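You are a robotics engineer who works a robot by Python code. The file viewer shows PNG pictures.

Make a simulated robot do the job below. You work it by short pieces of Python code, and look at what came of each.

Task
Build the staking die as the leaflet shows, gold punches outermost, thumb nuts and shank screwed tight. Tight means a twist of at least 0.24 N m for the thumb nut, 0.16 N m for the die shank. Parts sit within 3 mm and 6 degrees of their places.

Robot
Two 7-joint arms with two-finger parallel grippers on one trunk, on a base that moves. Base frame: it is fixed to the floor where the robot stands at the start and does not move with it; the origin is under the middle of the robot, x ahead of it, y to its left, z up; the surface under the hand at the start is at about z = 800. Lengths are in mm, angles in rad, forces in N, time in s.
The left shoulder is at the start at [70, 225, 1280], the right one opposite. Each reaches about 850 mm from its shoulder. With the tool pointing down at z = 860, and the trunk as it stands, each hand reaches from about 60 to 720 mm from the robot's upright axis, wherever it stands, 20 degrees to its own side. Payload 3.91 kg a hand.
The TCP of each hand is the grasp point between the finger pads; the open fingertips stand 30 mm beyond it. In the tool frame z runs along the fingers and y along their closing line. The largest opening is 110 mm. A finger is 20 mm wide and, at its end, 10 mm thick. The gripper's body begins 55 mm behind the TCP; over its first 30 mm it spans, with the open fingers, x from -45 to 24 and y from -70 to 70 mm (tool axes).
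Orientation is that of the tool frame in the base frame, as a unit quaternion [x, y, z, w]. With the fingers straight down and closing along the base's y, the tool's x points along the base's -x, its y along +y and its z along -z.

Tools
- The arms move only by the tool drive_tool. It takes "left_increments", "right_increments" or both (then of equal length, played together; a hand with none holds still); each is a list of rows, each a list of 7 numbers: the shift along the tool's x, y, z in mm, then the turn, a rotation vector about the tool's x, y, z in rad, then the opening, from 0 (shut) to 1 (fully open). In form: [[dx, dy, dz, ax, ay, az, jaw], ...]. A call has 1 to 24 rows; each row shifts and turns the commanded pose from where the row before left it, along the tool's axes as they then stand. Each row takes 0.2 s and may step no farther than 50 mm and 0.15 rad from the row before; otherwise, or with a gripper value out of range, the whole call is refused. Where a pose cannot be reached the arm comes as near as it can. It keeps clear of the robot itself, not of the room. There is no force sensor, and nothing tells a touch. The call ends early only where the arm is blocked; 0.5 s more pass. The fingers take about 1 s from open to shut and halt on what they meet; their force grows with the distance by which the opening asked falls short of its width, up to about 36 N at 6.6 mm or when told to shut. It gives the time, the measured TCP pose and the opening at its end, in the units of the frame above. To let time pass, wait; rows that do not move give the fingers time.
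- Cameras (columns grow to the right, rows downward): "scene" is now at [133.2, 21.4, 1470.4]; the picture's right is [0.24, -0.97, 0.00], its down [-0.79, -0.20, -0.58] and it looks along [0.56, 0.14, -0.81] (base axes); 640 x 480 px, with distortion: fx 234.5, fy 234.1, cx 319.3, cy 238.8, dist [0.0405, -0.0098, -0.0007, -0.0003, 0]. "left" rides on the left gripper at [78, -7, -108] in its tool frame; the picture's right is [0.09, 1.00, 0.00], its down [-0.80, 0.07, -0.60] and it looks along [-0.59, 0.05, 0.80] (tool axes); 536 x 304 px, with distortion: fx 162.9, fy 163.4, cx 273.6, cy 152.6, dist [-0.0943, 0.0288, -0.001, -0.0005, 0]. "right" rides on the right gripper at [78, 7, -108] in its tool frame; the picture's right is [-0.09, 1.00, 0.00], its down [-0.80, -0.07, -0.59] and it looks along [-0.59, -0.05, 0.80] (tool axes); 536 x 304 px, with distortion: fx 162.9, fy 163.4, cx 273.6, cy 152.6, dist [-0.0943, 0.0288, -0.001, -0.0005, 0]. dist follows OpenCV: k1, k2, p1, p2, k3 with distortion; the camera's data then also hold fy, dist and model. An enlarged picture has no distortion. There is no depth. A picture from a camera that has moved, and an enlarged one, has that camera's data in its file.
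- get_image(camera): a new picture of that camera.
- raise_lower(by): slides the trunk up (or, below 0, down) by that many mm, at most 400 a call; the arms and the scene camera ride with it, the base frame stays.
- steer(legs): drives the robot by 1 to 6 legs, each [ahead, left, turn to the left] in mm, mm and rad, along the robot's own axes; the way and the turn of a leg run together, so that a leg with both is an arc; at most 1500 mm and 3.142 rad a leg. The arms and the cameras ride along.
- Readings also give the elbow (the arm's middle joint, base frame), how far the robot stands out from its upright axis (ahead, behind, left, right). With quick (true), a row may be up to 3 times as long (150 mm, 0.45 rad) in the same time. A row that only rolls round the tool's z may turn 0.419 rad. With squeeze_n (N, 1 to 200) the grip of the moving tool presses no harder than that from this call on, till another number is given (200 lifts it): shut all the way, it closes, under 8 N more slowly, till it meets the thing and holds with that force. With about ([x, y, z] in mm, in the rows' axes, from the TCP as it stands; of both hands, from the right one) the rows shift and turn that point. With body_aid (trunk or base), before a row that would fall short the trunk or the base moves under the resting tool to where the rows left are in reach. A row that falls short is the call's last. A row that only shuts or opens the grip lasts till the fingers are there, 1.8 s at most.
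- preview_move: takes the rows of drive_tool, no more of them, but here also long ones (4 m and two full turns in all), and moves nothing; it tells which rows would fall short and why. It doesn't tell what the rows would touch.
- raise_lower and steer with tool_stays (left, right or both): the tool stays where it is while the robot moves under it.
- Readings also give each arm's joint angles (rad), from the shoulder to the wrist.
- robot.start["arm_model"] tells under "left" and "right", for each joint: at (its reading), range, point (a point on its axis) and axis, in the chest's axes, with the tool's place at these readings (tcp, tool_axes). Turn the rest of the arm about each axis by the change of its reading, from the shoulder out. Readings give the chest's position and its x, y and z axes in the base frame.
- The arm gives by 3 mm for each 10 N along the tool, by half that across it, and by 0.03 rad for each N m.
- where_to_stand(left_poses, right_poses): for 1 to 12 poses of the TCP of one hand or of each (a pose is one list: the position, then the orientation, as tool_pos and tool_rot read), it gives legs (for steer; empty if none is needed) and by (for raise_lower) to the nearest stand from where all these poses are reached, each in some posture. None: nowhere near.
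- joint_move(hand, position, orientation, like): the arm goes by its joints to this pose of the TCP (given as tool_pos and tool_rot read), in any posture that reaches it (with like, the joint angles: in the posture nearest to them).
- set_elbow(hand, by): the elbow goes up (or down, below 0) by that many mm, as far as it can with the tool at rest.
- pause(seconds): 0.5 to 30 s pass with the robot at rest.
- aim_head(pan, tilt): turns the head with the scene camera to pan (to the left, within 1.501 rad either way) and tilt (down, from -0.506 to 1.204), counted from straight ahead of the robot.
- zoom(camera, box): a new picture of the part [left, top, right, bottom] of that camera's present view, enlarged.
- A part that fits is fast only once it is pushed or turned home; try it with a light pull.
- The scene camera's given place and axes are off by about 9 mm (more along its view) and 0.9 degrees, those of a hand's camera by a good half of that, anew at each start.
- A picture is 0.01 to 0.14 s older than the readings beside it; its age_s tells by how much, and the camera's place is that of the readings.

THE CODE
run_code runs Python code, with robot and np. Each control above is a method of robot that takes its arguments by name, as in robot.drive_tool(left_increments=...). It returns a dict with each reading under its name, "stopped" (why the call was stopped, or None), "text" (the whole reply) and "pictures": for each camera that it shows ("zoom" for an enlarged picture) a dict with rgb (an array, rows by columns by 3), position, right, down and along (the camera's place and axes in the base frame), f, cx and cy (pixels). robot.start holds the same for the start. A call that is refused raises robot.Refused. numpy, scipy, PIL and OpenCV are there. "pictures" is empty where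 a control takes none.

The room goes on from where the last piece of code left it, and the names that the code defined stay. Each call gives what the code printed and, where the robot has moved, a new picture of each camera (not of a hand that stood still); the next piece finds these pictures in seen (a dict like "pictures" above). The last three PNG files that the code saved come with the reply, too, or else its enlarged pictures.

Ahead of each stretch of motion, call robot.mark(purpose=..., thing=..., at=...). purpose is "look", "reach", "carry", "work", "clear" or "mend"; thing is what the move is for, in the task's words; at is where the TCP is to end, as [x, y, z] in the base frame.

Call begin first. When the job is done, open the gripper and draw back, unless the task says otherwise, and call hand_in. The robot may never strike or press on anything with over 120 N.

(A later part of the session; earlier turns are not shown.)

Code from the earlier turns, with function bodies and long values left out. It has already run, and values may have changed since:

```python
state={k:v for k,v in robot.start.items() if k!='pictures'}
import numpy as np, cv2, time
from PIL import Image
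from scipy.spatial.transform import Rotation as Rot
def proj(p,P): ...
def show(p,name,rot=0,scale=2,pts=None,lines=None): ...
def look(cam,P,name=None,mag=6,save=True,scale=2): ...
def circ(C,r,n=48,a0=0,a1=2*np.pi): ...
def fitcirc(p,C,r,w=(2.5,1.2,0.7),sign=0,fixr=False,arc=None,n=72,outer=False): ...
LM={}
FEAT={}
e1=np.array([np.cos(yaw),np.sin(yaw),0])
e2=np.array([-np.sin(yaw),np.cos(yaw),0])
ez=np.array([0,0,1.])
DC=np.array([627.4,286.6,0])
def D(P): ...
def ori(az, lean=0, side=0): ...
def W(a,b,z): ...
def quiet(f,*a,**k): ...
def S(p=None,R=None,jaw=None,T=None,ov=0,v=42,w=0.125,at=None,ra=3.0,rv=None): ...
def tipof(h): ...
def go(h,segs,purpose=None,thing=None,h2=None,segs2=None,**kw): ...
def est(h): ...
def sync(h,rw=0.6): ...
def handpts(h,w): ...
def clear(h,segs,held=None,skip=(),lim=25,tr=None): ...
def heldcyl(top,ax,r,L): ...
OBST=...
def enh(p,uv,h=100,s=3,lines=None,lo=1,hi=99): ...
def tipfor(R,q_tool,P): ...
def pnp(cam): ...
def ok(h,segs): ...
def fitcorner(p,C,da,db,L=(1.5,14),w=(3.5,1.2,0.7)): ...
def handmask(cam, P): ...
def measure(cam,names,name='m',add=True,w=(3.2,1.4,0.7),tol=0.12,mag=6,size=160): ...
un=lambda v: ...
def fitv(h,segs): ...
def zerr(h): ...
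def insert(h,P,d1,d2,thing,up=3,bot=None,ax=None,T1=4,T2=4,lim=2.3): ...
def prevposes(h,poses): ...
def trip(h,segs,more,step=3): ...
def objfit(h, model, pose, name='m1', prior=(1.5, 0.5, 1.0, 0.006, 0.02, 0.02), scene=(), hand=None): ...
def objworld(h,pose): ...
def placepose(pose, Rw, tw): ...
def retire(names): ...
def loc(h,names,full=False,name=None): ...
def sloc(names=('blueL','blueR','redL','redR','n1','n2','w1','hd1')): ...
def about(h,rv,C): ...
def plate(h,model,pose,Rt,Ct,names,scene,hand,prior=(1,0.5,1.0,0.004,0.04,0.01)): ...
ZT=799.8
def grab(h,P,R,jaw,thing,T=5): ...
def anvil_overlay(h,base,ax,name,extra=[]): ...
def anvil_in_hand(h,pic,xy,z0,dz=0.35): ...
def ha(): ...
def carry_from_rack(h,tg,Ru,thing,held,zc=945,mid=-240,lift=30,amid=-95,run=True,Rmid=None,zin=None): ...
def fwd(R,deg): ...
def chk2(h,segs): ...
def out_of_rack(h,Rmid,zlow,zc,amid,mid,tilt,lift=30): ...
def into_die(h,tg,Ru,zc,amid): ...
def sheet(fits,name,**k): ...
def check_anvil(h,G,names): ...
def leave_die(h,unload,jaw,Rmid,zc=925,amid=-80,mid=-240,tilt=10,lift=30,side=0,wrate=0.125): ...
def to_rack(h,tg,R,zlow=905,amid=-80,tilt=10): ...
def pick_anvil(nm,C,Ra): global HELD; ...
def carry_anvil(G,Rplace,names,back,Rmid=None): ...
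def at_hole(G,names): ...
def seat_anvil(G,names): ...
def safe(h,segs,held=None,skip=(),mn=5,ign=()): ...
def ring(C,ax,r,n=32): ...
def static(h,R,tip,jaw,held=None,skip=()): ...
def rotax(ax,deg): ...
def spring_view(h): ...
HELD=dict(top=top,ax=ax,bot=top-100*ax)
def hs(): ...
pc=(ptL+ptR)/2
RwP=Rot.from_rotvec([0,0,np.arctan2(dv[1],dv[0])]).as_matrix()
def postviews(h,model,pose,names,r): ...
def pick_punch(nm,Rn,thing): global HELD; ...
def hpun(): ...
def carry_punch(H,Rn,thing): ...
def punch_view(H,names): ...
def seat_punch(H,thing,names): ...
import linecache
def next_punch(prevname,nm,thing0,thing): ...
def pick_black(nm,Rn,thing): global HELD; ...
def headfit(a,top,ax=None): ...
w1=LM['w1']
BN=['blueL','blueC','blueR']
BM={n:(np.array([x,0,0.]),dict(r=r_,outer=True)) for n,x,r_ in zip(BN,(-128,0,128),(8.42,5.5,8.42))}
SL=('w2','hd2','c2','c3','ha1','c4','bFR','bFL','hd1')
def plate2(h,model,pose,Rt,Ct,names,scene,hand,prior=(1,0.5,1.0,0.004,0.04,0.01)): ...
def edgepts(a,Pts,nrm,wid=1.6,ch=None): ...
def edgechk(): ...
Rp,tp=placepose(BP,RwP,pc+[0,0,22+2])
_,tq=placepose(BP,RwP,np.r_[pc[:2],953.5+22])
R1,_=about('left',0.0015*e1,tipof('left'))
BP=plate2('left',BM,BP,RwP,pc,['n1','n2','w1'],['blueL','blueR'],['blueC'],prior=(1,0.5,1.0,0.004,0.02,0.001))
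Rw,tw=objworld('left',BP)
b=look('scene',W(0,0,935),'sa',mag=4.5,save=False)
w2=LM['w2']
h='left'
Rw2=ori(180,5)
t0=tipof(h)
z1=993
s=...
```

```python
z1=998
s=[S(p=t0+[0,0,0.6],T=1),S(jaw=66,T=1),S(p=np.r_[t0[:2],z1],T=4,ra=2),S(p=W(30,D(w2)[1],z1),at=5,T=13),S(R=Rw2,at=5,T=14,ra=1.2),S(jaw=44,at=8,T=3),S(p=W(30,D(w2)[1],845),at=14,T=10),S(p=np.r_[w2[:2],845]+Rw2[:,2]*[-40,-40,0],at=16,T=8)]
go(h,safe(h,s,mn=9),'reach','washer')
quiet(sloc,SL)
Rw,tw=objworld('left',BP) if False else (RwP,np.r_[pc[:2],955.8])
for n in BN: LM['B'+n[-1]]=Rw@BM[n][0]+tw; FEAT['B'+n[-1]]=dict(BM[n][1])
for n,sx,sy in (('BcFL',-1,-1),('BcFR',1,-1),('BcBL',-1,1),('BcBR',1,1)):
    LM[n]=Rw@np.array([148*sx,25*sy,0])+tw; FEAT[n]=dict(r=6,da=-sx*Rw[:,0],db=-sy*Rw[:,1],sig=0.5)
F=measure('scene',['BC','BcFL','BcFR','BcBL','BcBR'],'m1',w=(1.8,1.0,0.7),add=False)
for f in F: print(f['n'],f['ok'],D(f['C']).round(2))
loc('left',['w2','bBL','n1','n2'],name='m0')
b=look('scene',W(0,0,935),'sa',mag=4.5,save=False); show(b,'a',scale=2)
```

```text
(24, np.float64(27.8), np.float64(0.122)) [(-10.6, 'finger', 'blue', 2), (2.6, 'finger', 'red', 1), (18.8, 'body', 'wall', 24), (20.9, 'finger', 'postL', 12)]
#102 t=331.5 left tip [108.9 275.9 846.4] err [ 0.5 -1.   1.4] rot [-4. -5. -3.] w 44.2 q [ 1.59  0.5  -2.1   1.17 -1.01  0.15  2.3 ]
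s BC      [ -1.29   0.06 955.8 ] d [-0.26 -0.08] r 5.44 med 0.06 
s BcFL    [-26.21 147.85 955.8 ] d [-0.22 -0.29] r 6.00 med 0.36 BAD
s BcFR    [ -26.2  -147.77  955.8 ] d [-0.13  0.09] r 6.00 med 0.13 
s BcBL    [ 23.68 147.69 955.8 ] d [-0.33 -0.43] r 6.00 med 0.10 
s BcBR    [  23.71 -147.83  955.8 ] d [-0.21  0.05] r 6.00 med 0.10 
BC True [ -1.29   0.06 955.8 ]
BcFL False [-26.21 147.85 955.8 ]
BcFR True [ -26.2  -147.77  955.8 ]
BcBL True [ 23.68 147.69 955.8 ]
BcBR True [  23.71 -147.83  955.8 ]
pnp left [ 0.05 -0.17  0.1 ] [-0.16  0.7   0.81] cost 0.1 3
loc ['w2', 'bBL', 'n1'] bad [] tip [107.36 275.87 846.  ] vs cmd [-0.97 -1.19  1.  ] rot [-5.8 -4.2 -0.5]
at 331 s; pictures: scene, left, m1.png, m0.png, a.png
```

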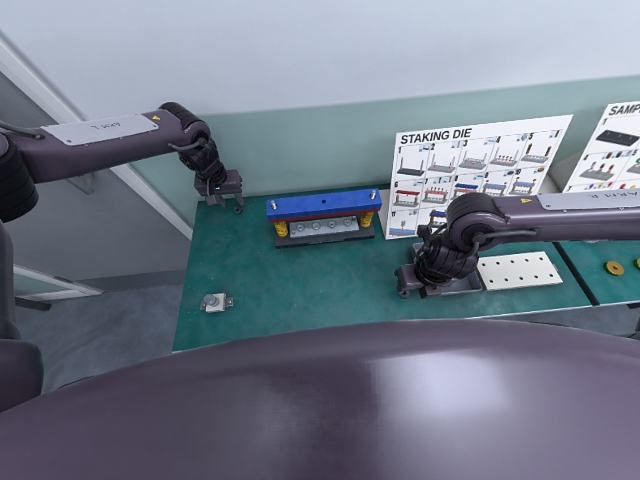

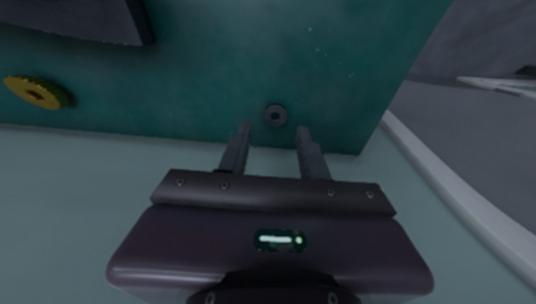

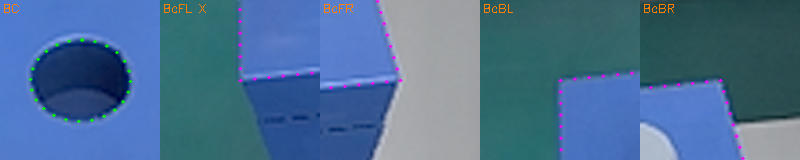

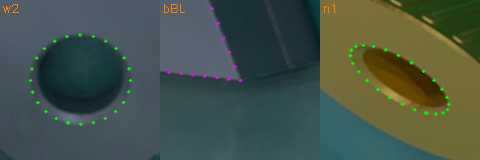

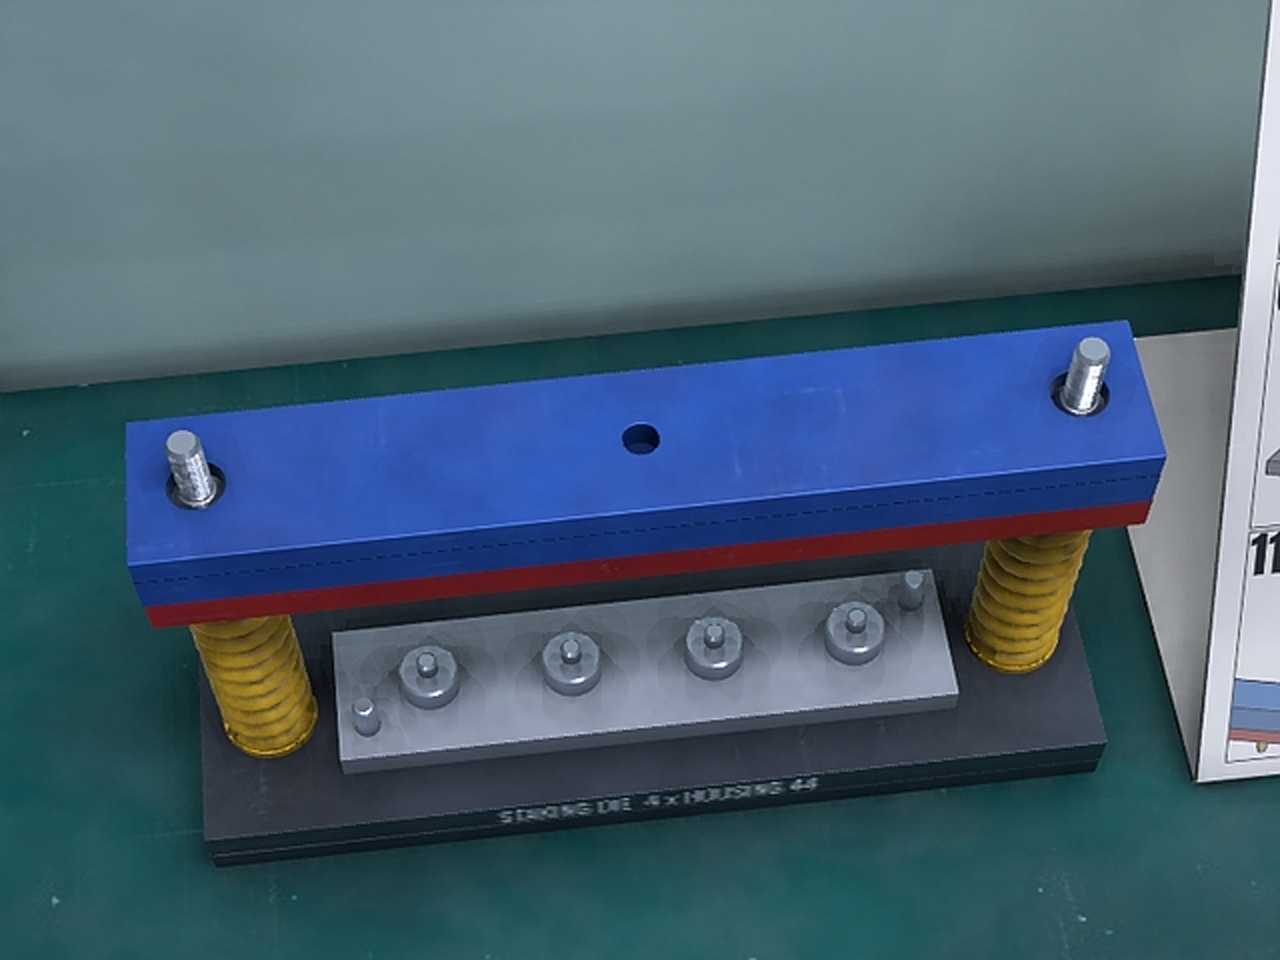

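```python
for f in F:
    LM[f['n']]=f['C'] if f['ok'] else W(-26.25,147.8,955.8)
for n in ('BL','BR'): LM.pop(n); FEAT.pop(n)
BK=['BC','BcFL','BcFR','BcBL','BcBR']
quiet(measure,'scene',['BC','BcFR','BcBL','BcBR'],None)
OBST.pop('rhand'); h='right'
R,p=loc(h,['w1','ha1','ha2','hp1','hp2','bFR'],name='m0')
a=look(h,w1,'ra',save=False); f=fitcirc(a,w1-[0,0,0.8],15,w=(1.5,0.8,0.5)); print(D(f['C'])-D(w1),f['r'],f['med'])
Image.fromarray(enh(a,proj(a,w1),100,4,[circ(w1,14.2,24),circ(w1-[0,0,0.8],15,24),circ(np.r_[w1[:2],ZT],15,24),circ(w1,6.1,16),circ(np.r_[w1[:2],ZT+0.6],5.5,16)])).save('f.png')
```

```text
pnp right [ 0.94  0.32 -0.25] [-0.68  2.14 -0.7 ] cost 10.0 4
loc ['w1', 'ha1', 'ha2', 'hp1'] bad [] tip [-225.07 -194.19  844.04] vs cmd [-0.92 -0.5  -1.59] rot [ 1.2  5.9 -0.9]
[-0.48 -0.17 -0.8 ] 14.501765323573197 0.024247373619781243
at 331 s; pictures: m0.png, f.png
```

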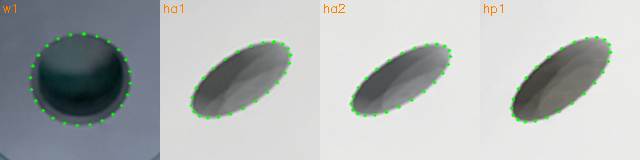

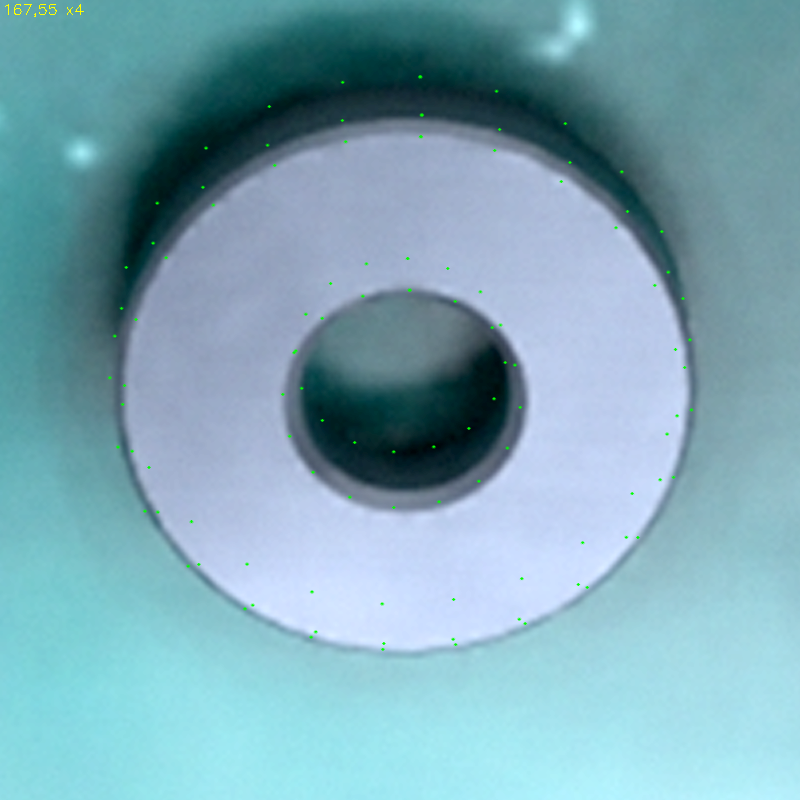

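```python
sync(h,1.0); Rn=ori(0,0)
grab(h,np.r_[w1[:2],ZT+0.9],Rn,40,'washer',T=6)
R,p=loc(h,['w1'],name='m0'); print(state['right_gripper_width'])
a=look(h,w1,'ra',save=False); f=fitcirc(a,w1,6.1,w=(1.5,0.8,0.5),outer=True); print(D(f['C'])-D(w1),f['r'],f['med'])
Image.fromarray(enh(a,proj(a,w1),150,3,[circ(w1,14.4,24),circ(np.r_[w1[:2],ZT],15,24),circ(w1,6.1,16)])).save('f.png')
```

```text
#103 t=333.9 right tip [-224.1 -193.7  802.9] err [-0.  -0.1  2.2] rot [ 4. -4. -1.] w 28.7 q [ 1.43  1.11 -2.18  2.24 -0.98 -0.49 -0.57]
pnp right [-0.81 -0.46  0.52] [-0.94  2.15  0.47] cost 1.2 1
loc ['w1'] bad [] tip [-223.05 -193.68  802.07] vs cmd [1.1  0.01 1.37] rot [ 0.9  0.  -2.8]
28.7
[ 0.05 -0.04  0.  ] 6.2553456001412755 0.011712555581281148
at 334 s; pictures: scene, right, m0.png, f.png
```

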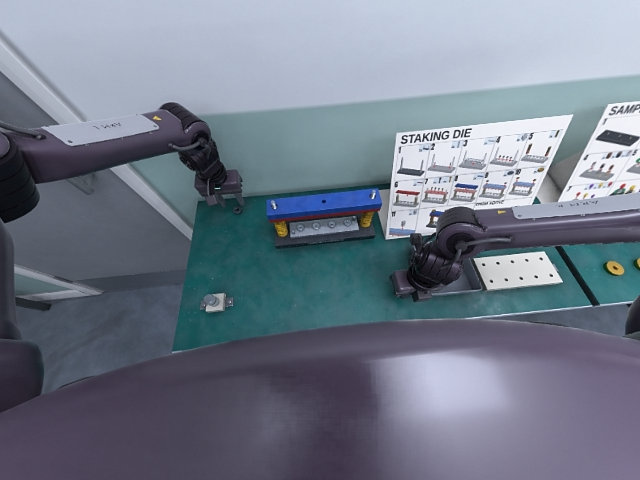

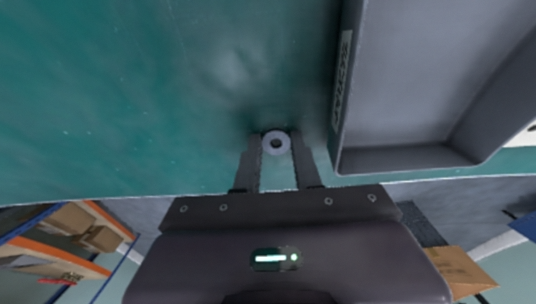

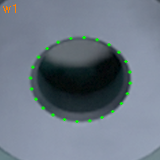

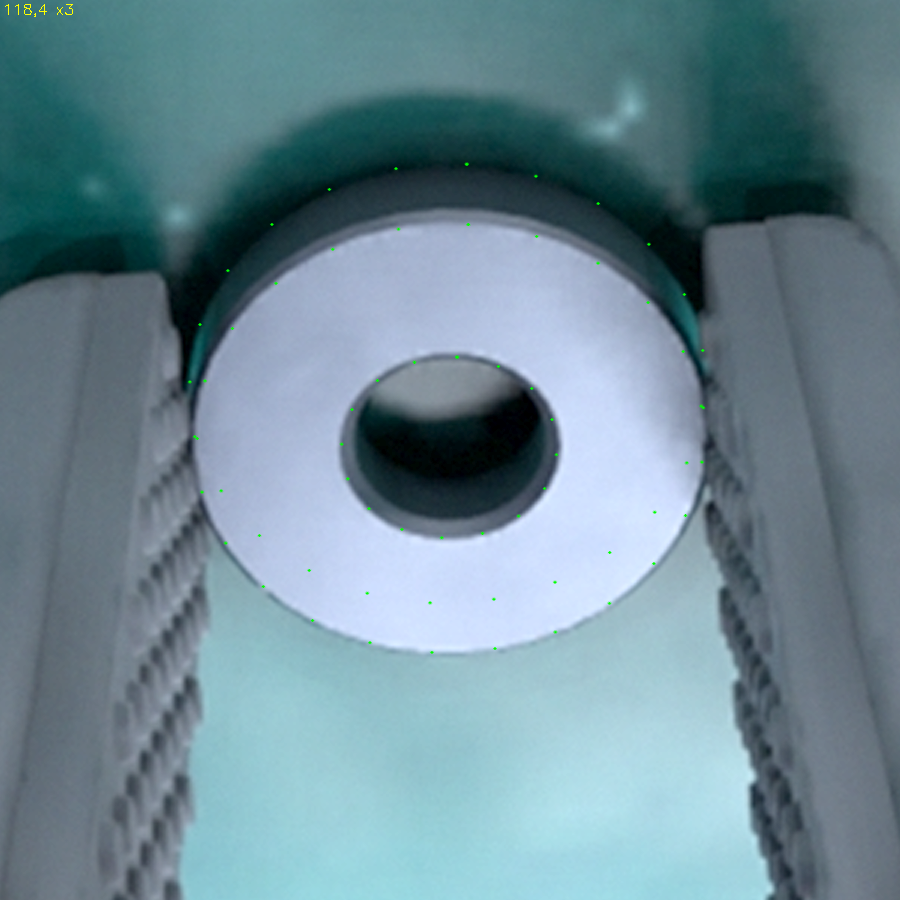

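```python
def held_disc(h,nm,th):
    global HELD
    R,p=est(h); top=R.T@(LM[nm]-p); ax=R.T@ez; ax[1]=0; ax=un(ax); print('top in tool',top.round(2),ax.round(3)); top[1]=0
    HELD=dict(top=top,ax=ax,bot=top-th*ax,th=th); retire([nm]); OBST.pop(nm,None); sync(h,0.6)
def hdisc(r): return heldcyl(HELD['top'],HELD['ax'],r,HELD['th'])
held_disc(h,'w1',5.8)
ptR=LM['ptR']; Ru=Rot.from_rotvec(np.cross(Rn@HELD['ax'],ez)).as_matrix()@Rn
tg=tipfor(Ru,HELD['bot'],ptR+[0,0,6]); t0=tipof(h); d0=D(t0); dg=D(tg); zc=tg[2]+10
s=[S(p=np.r_[t0[:2],zc],T=15,ra=4),S(p=W(-70,-135,zc),at=3,T=12),S(R=Ru,at=4,T=6),S(p=np.r_[tg[:2],zc],at=12,T=7),S(p=tg,at=16,T=4)]
print(chk2(h,s)); go(h,safe(h,s,hdisc(15),skip=('table',),mn=5),'carry','washer')
def disc_view(h,pt,names,rh,ro):
    R,p=loc(h,names,name='m0'); quiet(sloc,SL+('BC','BcBL','BcBR'))
    top=R@HELD['top']+p; ax=R@HELD['ax']; bot=R@HELD['bot']+p
    a=look(h,top,'ra',save=False); f=fitcirc(a,top,rh,w=(1.5,0.8,0.5),outer=True); print('slip',(D(f['C'])-D(top)).round(2),round(f['r'],2),round(f['med'],3))
    print('bottom vs stud',D(bot)-D(pt),D(DC+ax*1000))
    L=[ring(top,ax,rh,16),ring(top,ax,ro,24),ring(bot,ax,ro,24),circ(pt,4,12),circ(np.r_[pt[:2],955.8],8.42,20)]
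    b=look('scene',bot,'sa',save=False)
    Image.fromarray(np.hstack([enh(a,proj(a,top-ax*8),140,3,L),enh(b,proj(b,bot),70,6,L)])).save('f.png')
disc_view(h,ptR,BK+['n1','n2','bFR'],6.2,14.5)
```

```text
top in tool [-1.1   0.01 26.44] [ 0.  0. -1.]
(np.float64(0.17), 8, np.float64(0.09), array([ 2.04,  0.56, -2.19,  1.74, -1.16,  0.32, -0.45]))
(20, np.float64(25.3), np.float64(0.0)) [(11.5, 'held', 'postR', 20), (12.4, 'finger', 'postR', 20), (17.4, 'finger', 'tray', 3)]
#104 t=338.2 right tip [  -1.4 -125.8  985.6] err [-1.6  1.9  0.9] rot [  3. -10.   9.] w 28.7 q [ 1.96  0.62 -2.06  1.76 -1.25  0.25 -0.48]
pnp right [-0.23 -0.54  0.33] [-0.26 -2.   -0.77] cost 4.8 5
loc ['BC', 'BcFL', 'BcBL', 'n1', 'n2'] bad ['BcBR', 'bFR'] tip [  -1.1  -125.9   985.24] vs cmd [-1.08  1.83  0.53] rot [ 1.3 -9.4  6.7]
slip [-0.11 -0.07  0.  ] 6.09 0.092
bottom vs stud [-1.06  1.82  6.52] [ -9.53   0.17 999.95]
at 338 s; pictures: scene, right, m0.png, f.png
```

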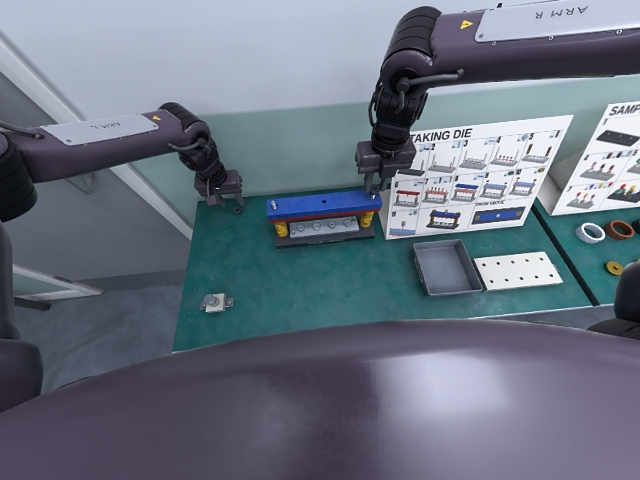

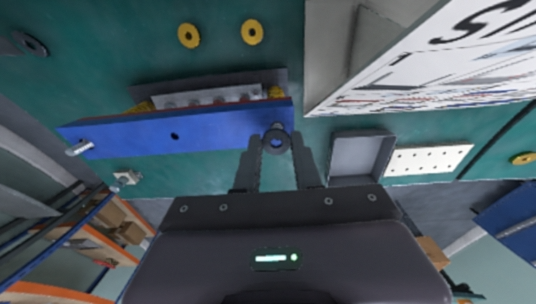

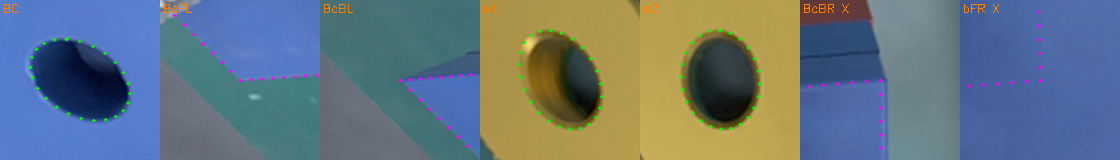

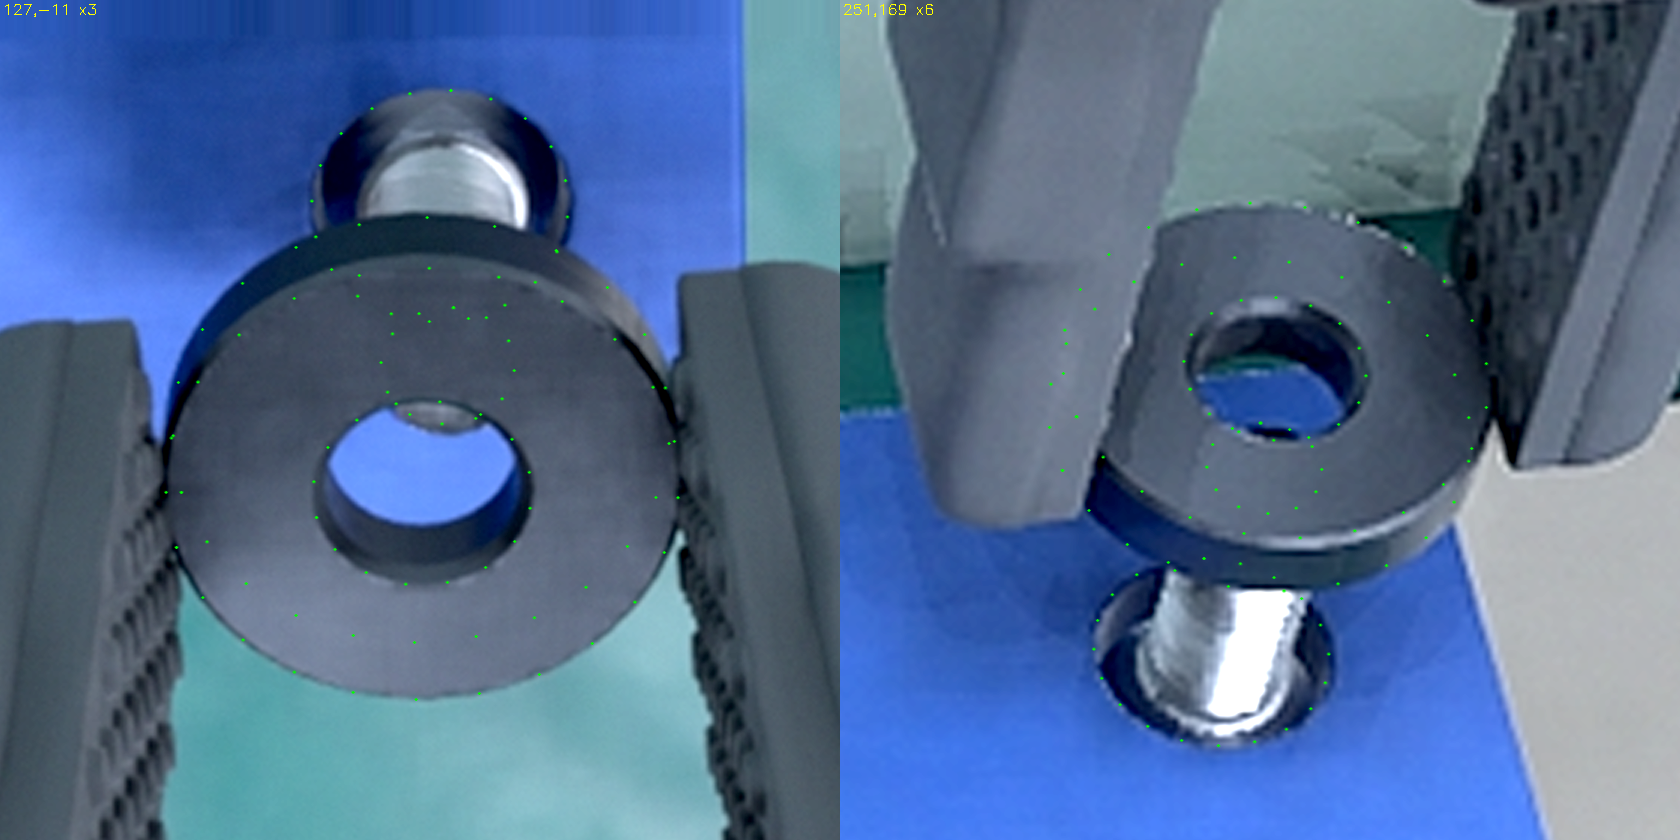

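```python
def seat_washer(h,pt,names):
    okk=insert(h,pt,6,21.2,'washer',up=2,T1=4,T2=4,lim=1.9)
    R,p=loc(h,names); top=R@HELD['top']+p; ax=R@HELD['ax']
    a=look(h,top,'ra',save=False); print('bottom',D(R@HELD['bot']+p),'stud',D(pt))
    C=np.r_[pt[:2],961.6]; b=look('scene',C,'sa',save=False); L=[circ(C,14.5,24),circ(C-[0,0,5.8],15,24),circ(pt,4,12)]
    Image.fromarray(np.hstack([enh(a,proj(a,top),140,2,L),enh(b,proj(b,C),70,4,L)])).save('f.png')
    return okk
seat_washer(h,ptR,BK+['n1','n2'])
```

```text
#105 t=339.8 right tip [  -0.5 -128.7  973.7] err [-0.4 -1.   1. ] rot [ 2.  2. -0.] w 28.7 q [ 1.93  0.62 -2.07  1.74 -1.24  0.24 -0.49]
zerr 0.56
#106 t=341.0 right tip [   0.5 -127.4  957.8] err [0.6 0.2 0.3] rot [ 2.  2. -0.] w 28.7 q [ 1.9   0.61 -2.08  1.73 -1.22  0.22 -0.49]
zerr 0.64
pnp right [-1.36  0.04  0.17] [ 1.91 -3.77  0.94] cost 4.5 5
loc ['BC', 'BcBL', 'n1', 'n2', 'BcBR'] bad ['BcFL'] tip [  -0.   -127.67  958.36] vs cmd [0.02 0.05 0.85] rot [ 1.6  0.7 -1.2]
bottom [  -1.1  -127.67  956.12] stud [  -1.12 -127.73  976.46]
at 341 s; pictures: scene, right, f.png
```

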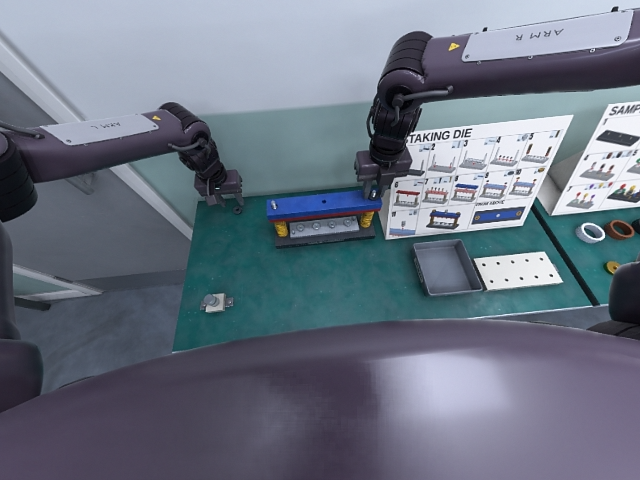

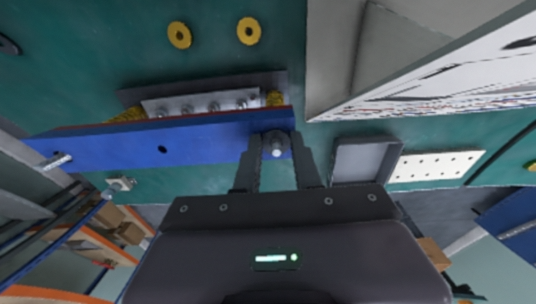

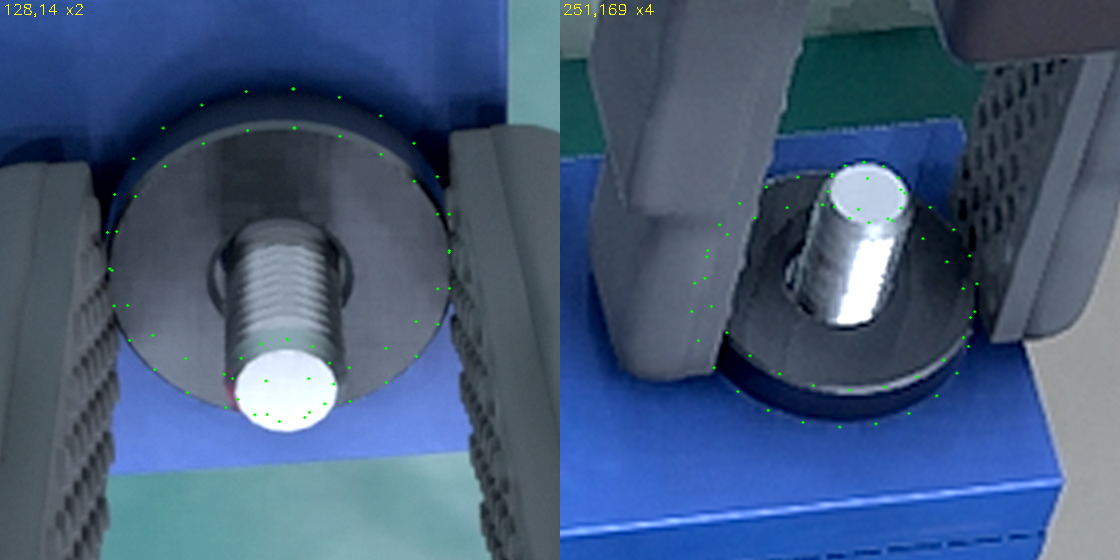

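```python
OBST['wR']=('c',D(ptR)[:2],15,955.8,961.6)
n1,n2=LM['n1'],LM['n2']
print(state['stands out'],state['trunk travel left (down, up)'],state['robot x, y, heading'])
for hh,nn in (('right','n2'),('right','n1'),('left','n1')):
  for az in (90,-90):
    for sd in (-6,0,4,6):
        R=fwd(ori(az,0),sd)
        print(hh,nn,az,sd,static(hh,R,np.r_[LM[nn][:2],ZT+4],46,skip=('table',))[:3], (R[:,2]@e1).round(3))
```

```text
[641.0, 265.0, 434.0, 460.0] [-766.0, 174.0] [133.0, 254.6, 0.147]
right n2 90 -6 ([(-16.0, 'body', 'wall'), (19.7, 'finger', 'wall'), (19.8, 'finger', 'base')], np.float64(0.0), np.float64(0.28)) -0.105
right n2 90 0 ([(7.9, 'body', 'wall'), (16.1, 'body', 'red'), (16.9, 'body', 'blue')], np.float64(0.0), np.float64(0.41)) 0.0
right n2 90 4 ([(7.5, 'body', 'red'), (12.2, 'body', 'blue'), (14.0, 'body', 'wall')], np.float64(0.0), np.float64(0.44)) 0.07
right n2 90 6 ([(3.3, 'body', 'red'), (11.4, 'body', 'blue'), (12.5, 'body', 'sprR')], np.float64(0.0), np.float64(0.46)) 0.105
right n2 -90 -6 ([(-16.0, 'body', 'wall'), (-16.0, 'cam', 'leaf'), (19.7, 'finger', 'wall')], np.float64(0.0), np.float64(0.33)) -0.105
right n2 -90 0 ([(-16.0, 'cam', 'leaf'), (7.9, 'body', 'wall'), (16.1, 'body', 'red')], np.float64(0.0), np.float64(0.37)) 0.0
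right n2 -90 4 ([(-16.0, 'cam', 'leaf'), (7.5, 'body', 'red'), (12.2, 'body', 'blue')], np.float64(0.0), np.float64(0.4)) 0.07
right n2 -90 6 ([(-16.0, 'cam', 'leaf'), (3.3, 'body', 'red'), (11.4, 'body', 'blue')], np.float64(0.0), np.float64(0.42)) 0.105
right n1 90 -6 ([(-22.0, 'body', 'wall'), (13.7, 'finger', 'wall'), (15.8, 'cam', 'wall')], np.float64(79.1), np.float64(0.0)) -0.105
right n1 90 0 ([(1.9, 'body', 'wall'), (22.1, 'body', 'red'), (22.7, 'body', 'blue')], np.float64(0.0), np.float64(0.23)) 0.0
right n1 90 4 ([(7.9, 'body', 'wall'), (13.6, 'body', 'red'), (16.6, 'body', 'blue')], np.float64(0.0), np.float64(0.34)) 0.07
right n1 90 6 ([(9.4, 'body', 'red'), (11.1, 'body', 'wall'), (14.1, 'body', 'blue')], np.float64(0.0), np.float64(0.38)) 0.105
right n1 -90 -6 ([(-22.0, 'body', 'wall'), (13.7, 'finger', 'wall'), (25.7, 'finger', 'base')], np.float64(79.9), np.float64(0.0)) -0.105
right n1 -90 0 ([(1.9, 'body', 'wall'), (22.1, 'body', 'red'), (22.7, 'body', 'blue')], np.float64(0.0), np.float64(0.23)) 0.0
right n1 -90 4 ([(7.9, 'body', 'wall'), (13.6, 'body', 'red'), (16.6, 'body', 'blue')], np.float64(0.0), np.float64(0.35)) 0.07
right n1 -90 6 ([(9.4, 'body', 'red'), (11.1, 'body', 'wall'), (14.1, 'body', 'blue')], np.float64(0.0), np.float64(0.38)) 0.105
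left n1 90 -6 ([(-22.0, 'body', 'wall'), (13.7, 'finger', 'wall'), (25.7, 'finger', 'base')], np.float64(280.2), np.float64(0.0)) -0.105
left n1 90 0 ([(1.9, 'body', 'wall'), (22.1, 'body', 'red'), (22.7, 'body', 'blue')], np.float64(107.3), np.float64(0.0)) 0.0
left n1 90 4 ([(7.9, 'body', 'wall'), (13.6, 'body', 'red'), (16.6, 'body', 'blue')], np.float64(0.0), np.float64(0.01)) 0.07
left n1 90 6 ([(9.4, 'body', 'red'), (11.1, 'body', 'wall'), (14.1, 'body', 'blue')], np.float64(0.0), np.float64(0.05)) 0.105
left n1 -90 -6 ([(-22.0, 'body', 'wall'), (13.7, 'finger', 'wall'), (15.8, 'cam', 'wall')], np.float64(371.2), np.float64(0.0)) -0.105
left n1 -90 0 ([(1.9, 'body', 'wall'), (22.1, 'body', 'red'), (22.7, 'body', 'blue')], np.float64(365.4), np.float64(0.0)) 0.0
left n1 -90 4 ([(7.9, 'body', 'wall'), (13.6, 'body', 'red'), (16.6, 'body', 'blue')], np.float64(0.0), np.float64(0.13)) 0.07
left n1 -90 6 ([(9.4, 'body', 'red'), (11.1, 'body', 'wall'), (14.1, 'body', 'blue')], np.float64(0.0), np.float64(0.15)) 0.105
at 341 s; pictures: none, as the robot has not moved
```

```python
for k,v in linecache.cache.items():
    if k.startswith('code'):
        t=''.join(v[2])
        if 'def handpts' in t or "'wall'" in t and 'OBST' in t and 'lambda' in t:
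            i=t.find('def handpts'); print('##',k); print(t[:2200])
print({k:(v.min(0).round(),v.max(0).round()) for k,v in handpts('right',46).items()})
b=look('scene',W(168,60,800),'sa',mag=3,save=False); show(b,'a',scale=2,lines=[np.array([W(168,y,ZT) for y in (-200,330)])])
a=look('right',W(168,-60,800),'ra',mag=2,save=False); show(a,'b',scale=2,lines=[np.array([W(168,y,ZT) for y in np.linspace(-200,130,5)])])
a=look('left',W(168,240,800),'ra',mag=1.5,save=False); show(a,'c',scale=2,lines=[np.array([W(168,y,ZT) for y in np.linspace(0,350,5)])])
```

```text
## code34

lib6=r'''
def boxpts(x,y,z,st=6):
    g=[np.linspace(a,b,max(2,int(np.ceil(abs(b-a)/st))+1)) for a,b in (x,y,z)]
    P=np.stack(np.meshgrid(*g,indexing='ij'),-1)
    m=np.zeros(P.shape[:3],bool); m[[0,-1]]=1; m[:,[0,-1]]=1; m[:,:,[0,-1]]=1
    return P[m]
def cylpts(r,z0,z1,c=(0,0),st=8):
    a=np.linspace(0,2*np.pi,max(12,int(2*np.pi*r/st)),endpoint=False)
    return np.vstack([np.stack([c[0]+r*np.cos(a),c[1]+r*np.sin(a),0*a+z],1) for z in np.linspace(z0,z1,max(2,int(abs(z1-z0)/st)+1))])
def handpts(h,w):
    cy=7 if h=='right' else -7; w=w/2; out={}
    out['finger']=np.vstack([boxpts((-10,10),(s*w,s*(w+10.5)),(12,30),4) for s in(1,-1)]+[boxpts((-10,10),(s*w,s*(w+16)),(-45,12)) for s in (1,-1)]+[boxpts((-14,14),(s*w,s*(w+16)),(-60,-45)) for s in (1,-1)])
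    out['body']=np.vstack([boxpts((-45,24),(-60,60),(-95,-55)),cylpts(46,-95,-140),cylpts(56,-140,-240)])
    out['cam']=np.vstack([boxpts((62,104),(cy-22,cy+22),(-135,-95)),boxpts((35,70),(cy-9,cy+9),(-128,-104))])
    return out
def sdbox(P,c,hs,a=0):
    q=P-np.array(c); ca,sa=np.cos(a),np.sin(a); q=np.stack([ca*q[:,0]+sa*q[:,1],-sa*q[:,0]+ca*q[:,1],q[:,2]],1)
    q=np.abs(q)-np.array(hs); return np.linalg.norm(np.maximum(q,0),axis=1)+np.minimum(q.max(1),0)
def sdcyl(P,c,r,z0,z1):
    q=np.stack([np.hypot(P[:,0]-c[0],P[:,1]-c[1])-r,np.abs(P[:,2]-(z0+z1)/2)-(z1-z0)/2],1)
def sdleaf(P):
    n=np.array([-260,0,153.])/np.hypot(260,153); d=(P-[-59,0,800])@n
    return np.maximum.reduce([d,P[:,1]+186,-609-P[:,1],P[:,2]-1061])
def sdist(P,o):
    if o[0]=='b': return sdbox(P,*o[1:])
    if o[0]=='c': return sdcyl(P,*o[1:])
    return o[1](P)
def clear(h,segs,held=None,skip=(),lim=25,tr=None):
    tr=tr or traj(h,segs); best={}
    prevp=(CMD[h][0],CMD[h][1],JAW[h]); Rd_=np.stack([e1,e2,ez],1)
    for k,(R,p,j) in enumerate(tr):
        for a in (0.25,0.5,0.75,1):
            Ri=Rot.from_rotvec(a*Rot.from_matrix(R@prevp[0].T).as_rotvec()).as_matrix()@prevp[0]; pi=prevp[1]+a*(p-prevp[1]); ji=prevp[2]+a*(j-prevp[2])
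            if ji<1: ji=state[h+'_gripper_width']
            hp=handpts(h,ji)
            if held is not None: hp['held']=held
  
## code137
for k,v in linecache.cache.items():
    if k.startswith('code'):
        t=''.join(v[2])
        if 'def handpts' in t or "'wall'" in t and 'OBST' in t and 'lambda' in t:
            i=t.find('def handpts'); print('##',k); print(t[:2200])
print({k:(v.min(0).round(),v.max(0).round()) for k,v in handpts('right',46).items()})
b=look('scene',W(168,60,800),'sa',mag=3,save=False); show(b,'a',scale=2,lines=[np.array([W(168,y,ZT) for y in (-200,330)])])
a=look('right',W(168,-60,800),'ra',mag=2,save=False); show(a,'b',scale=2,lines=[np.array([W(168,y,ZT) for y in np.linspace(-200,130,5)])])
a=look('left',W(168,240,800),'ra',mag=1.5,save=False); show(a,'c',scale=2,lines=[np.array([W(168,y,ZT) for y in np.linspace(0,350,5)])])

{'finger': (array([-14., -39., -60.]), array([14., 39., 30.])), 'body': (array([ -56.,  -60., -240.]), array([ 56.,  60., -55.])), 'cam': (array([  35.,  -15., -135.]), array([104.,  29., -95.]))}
at 341 s; pictures: a.png, b.png, c.png
```

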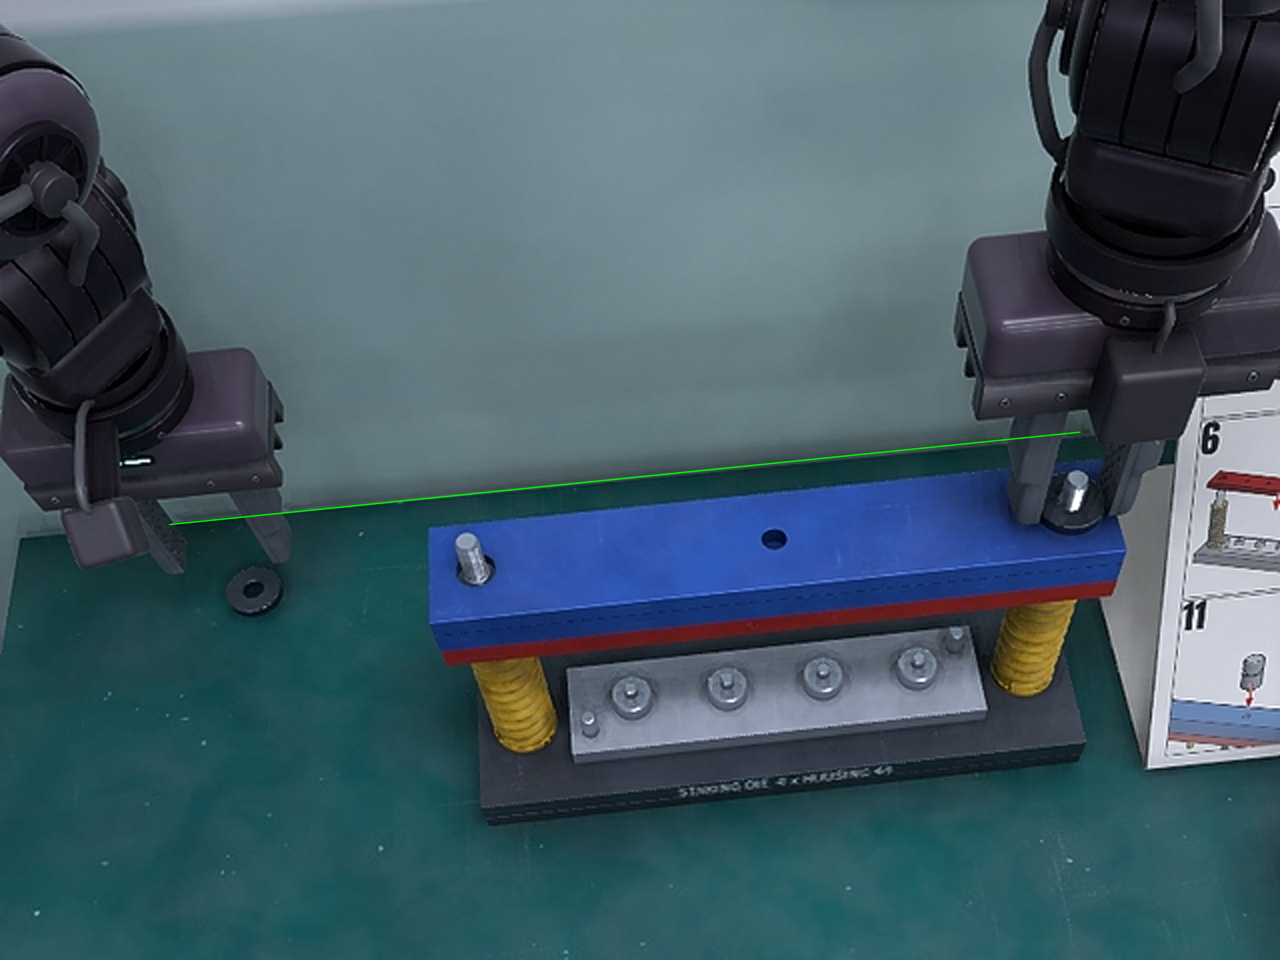

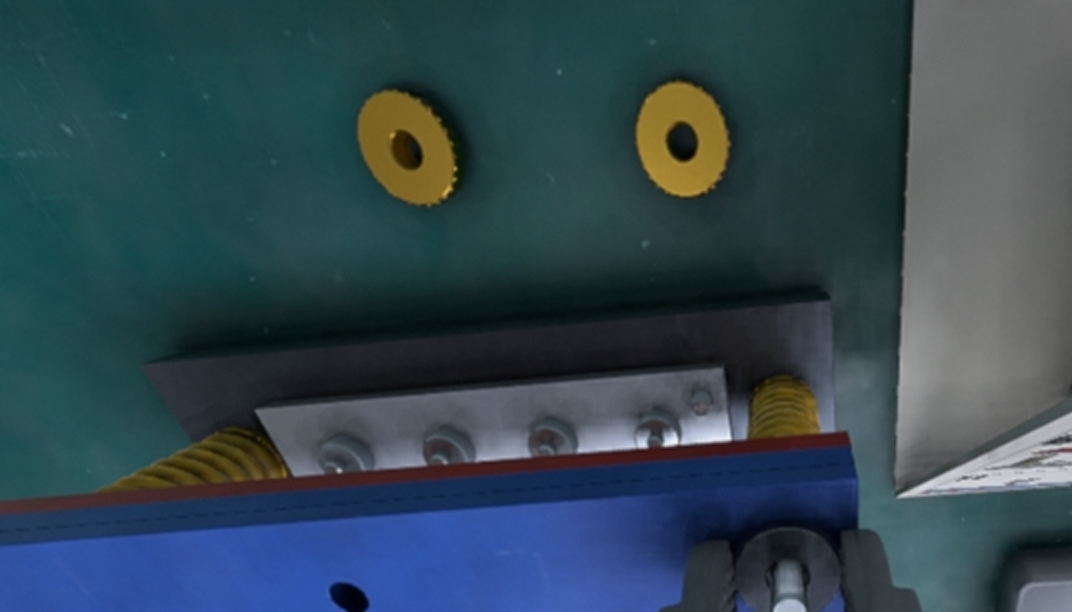

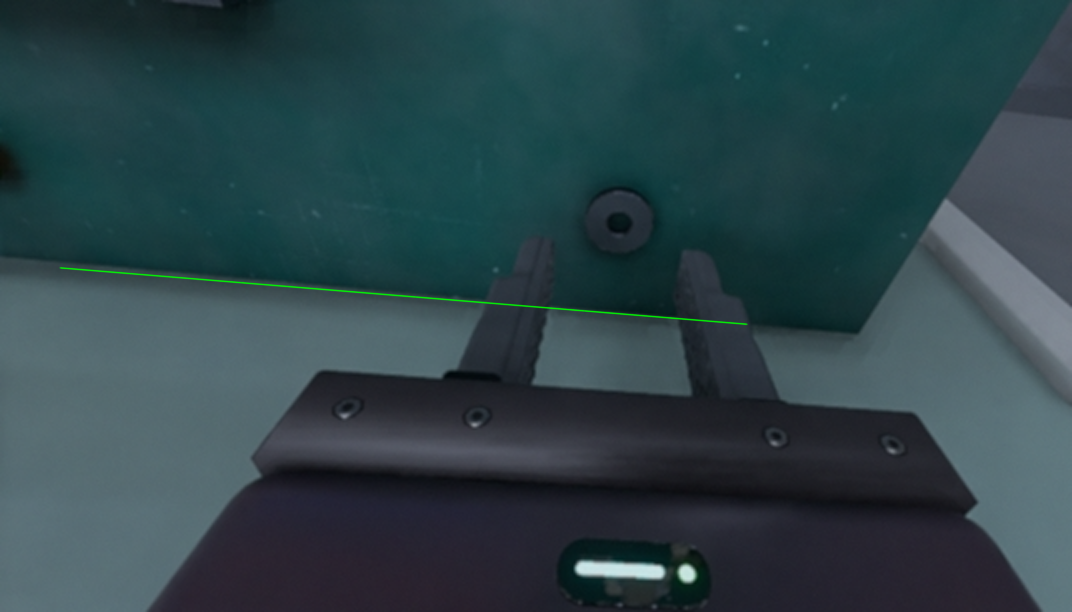

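```python
ims=[]
for y in (-80,0,80,180):
    P=W(168,y,ZT); b=look('scene',P,'sa',save=False)
    ims.append(enh(b,proj(b,P),50,4,[np.array([W(x,yy,ZT) for yy in np.linspace(y-25,y+25,9)]) for x in (158,168,178)]))
ims2=[]
for y in (20,100,180,340):
    P=W(168,y,ZT); b=look('left',P,'sa',save=False)
    ims2.append(enh(b,proj(b,P),50,4,[np.array([W(x,yy,ZT) for yy in np.linspace(y-12,y+12,9)]) for x in (158,168,178)]))
Image.fromarray(np.vstack([np.hstack(ims),np.hstack(ims2)])).save('a.png')
R,p=est('right')
def boxlines(x,y,z):
    L=[]
    for zz in z: L.append(np.array([R@np.array([a,b,zz])+p for a,b in ((x[0],y[0]),(x[1],y[0]),(x[1],y[1]),(x[0],y[1]),(x[0],y[0]))]))
    return L
b=look('scene',p+[0,0,90],'sa',mag=5,save=False); show(b,'b',scale=2,lines=boxlines((-20,20),(-58,58),(-55,-75,-110)))
```

```text
at 341 s; pictures: a.png, b.png
```

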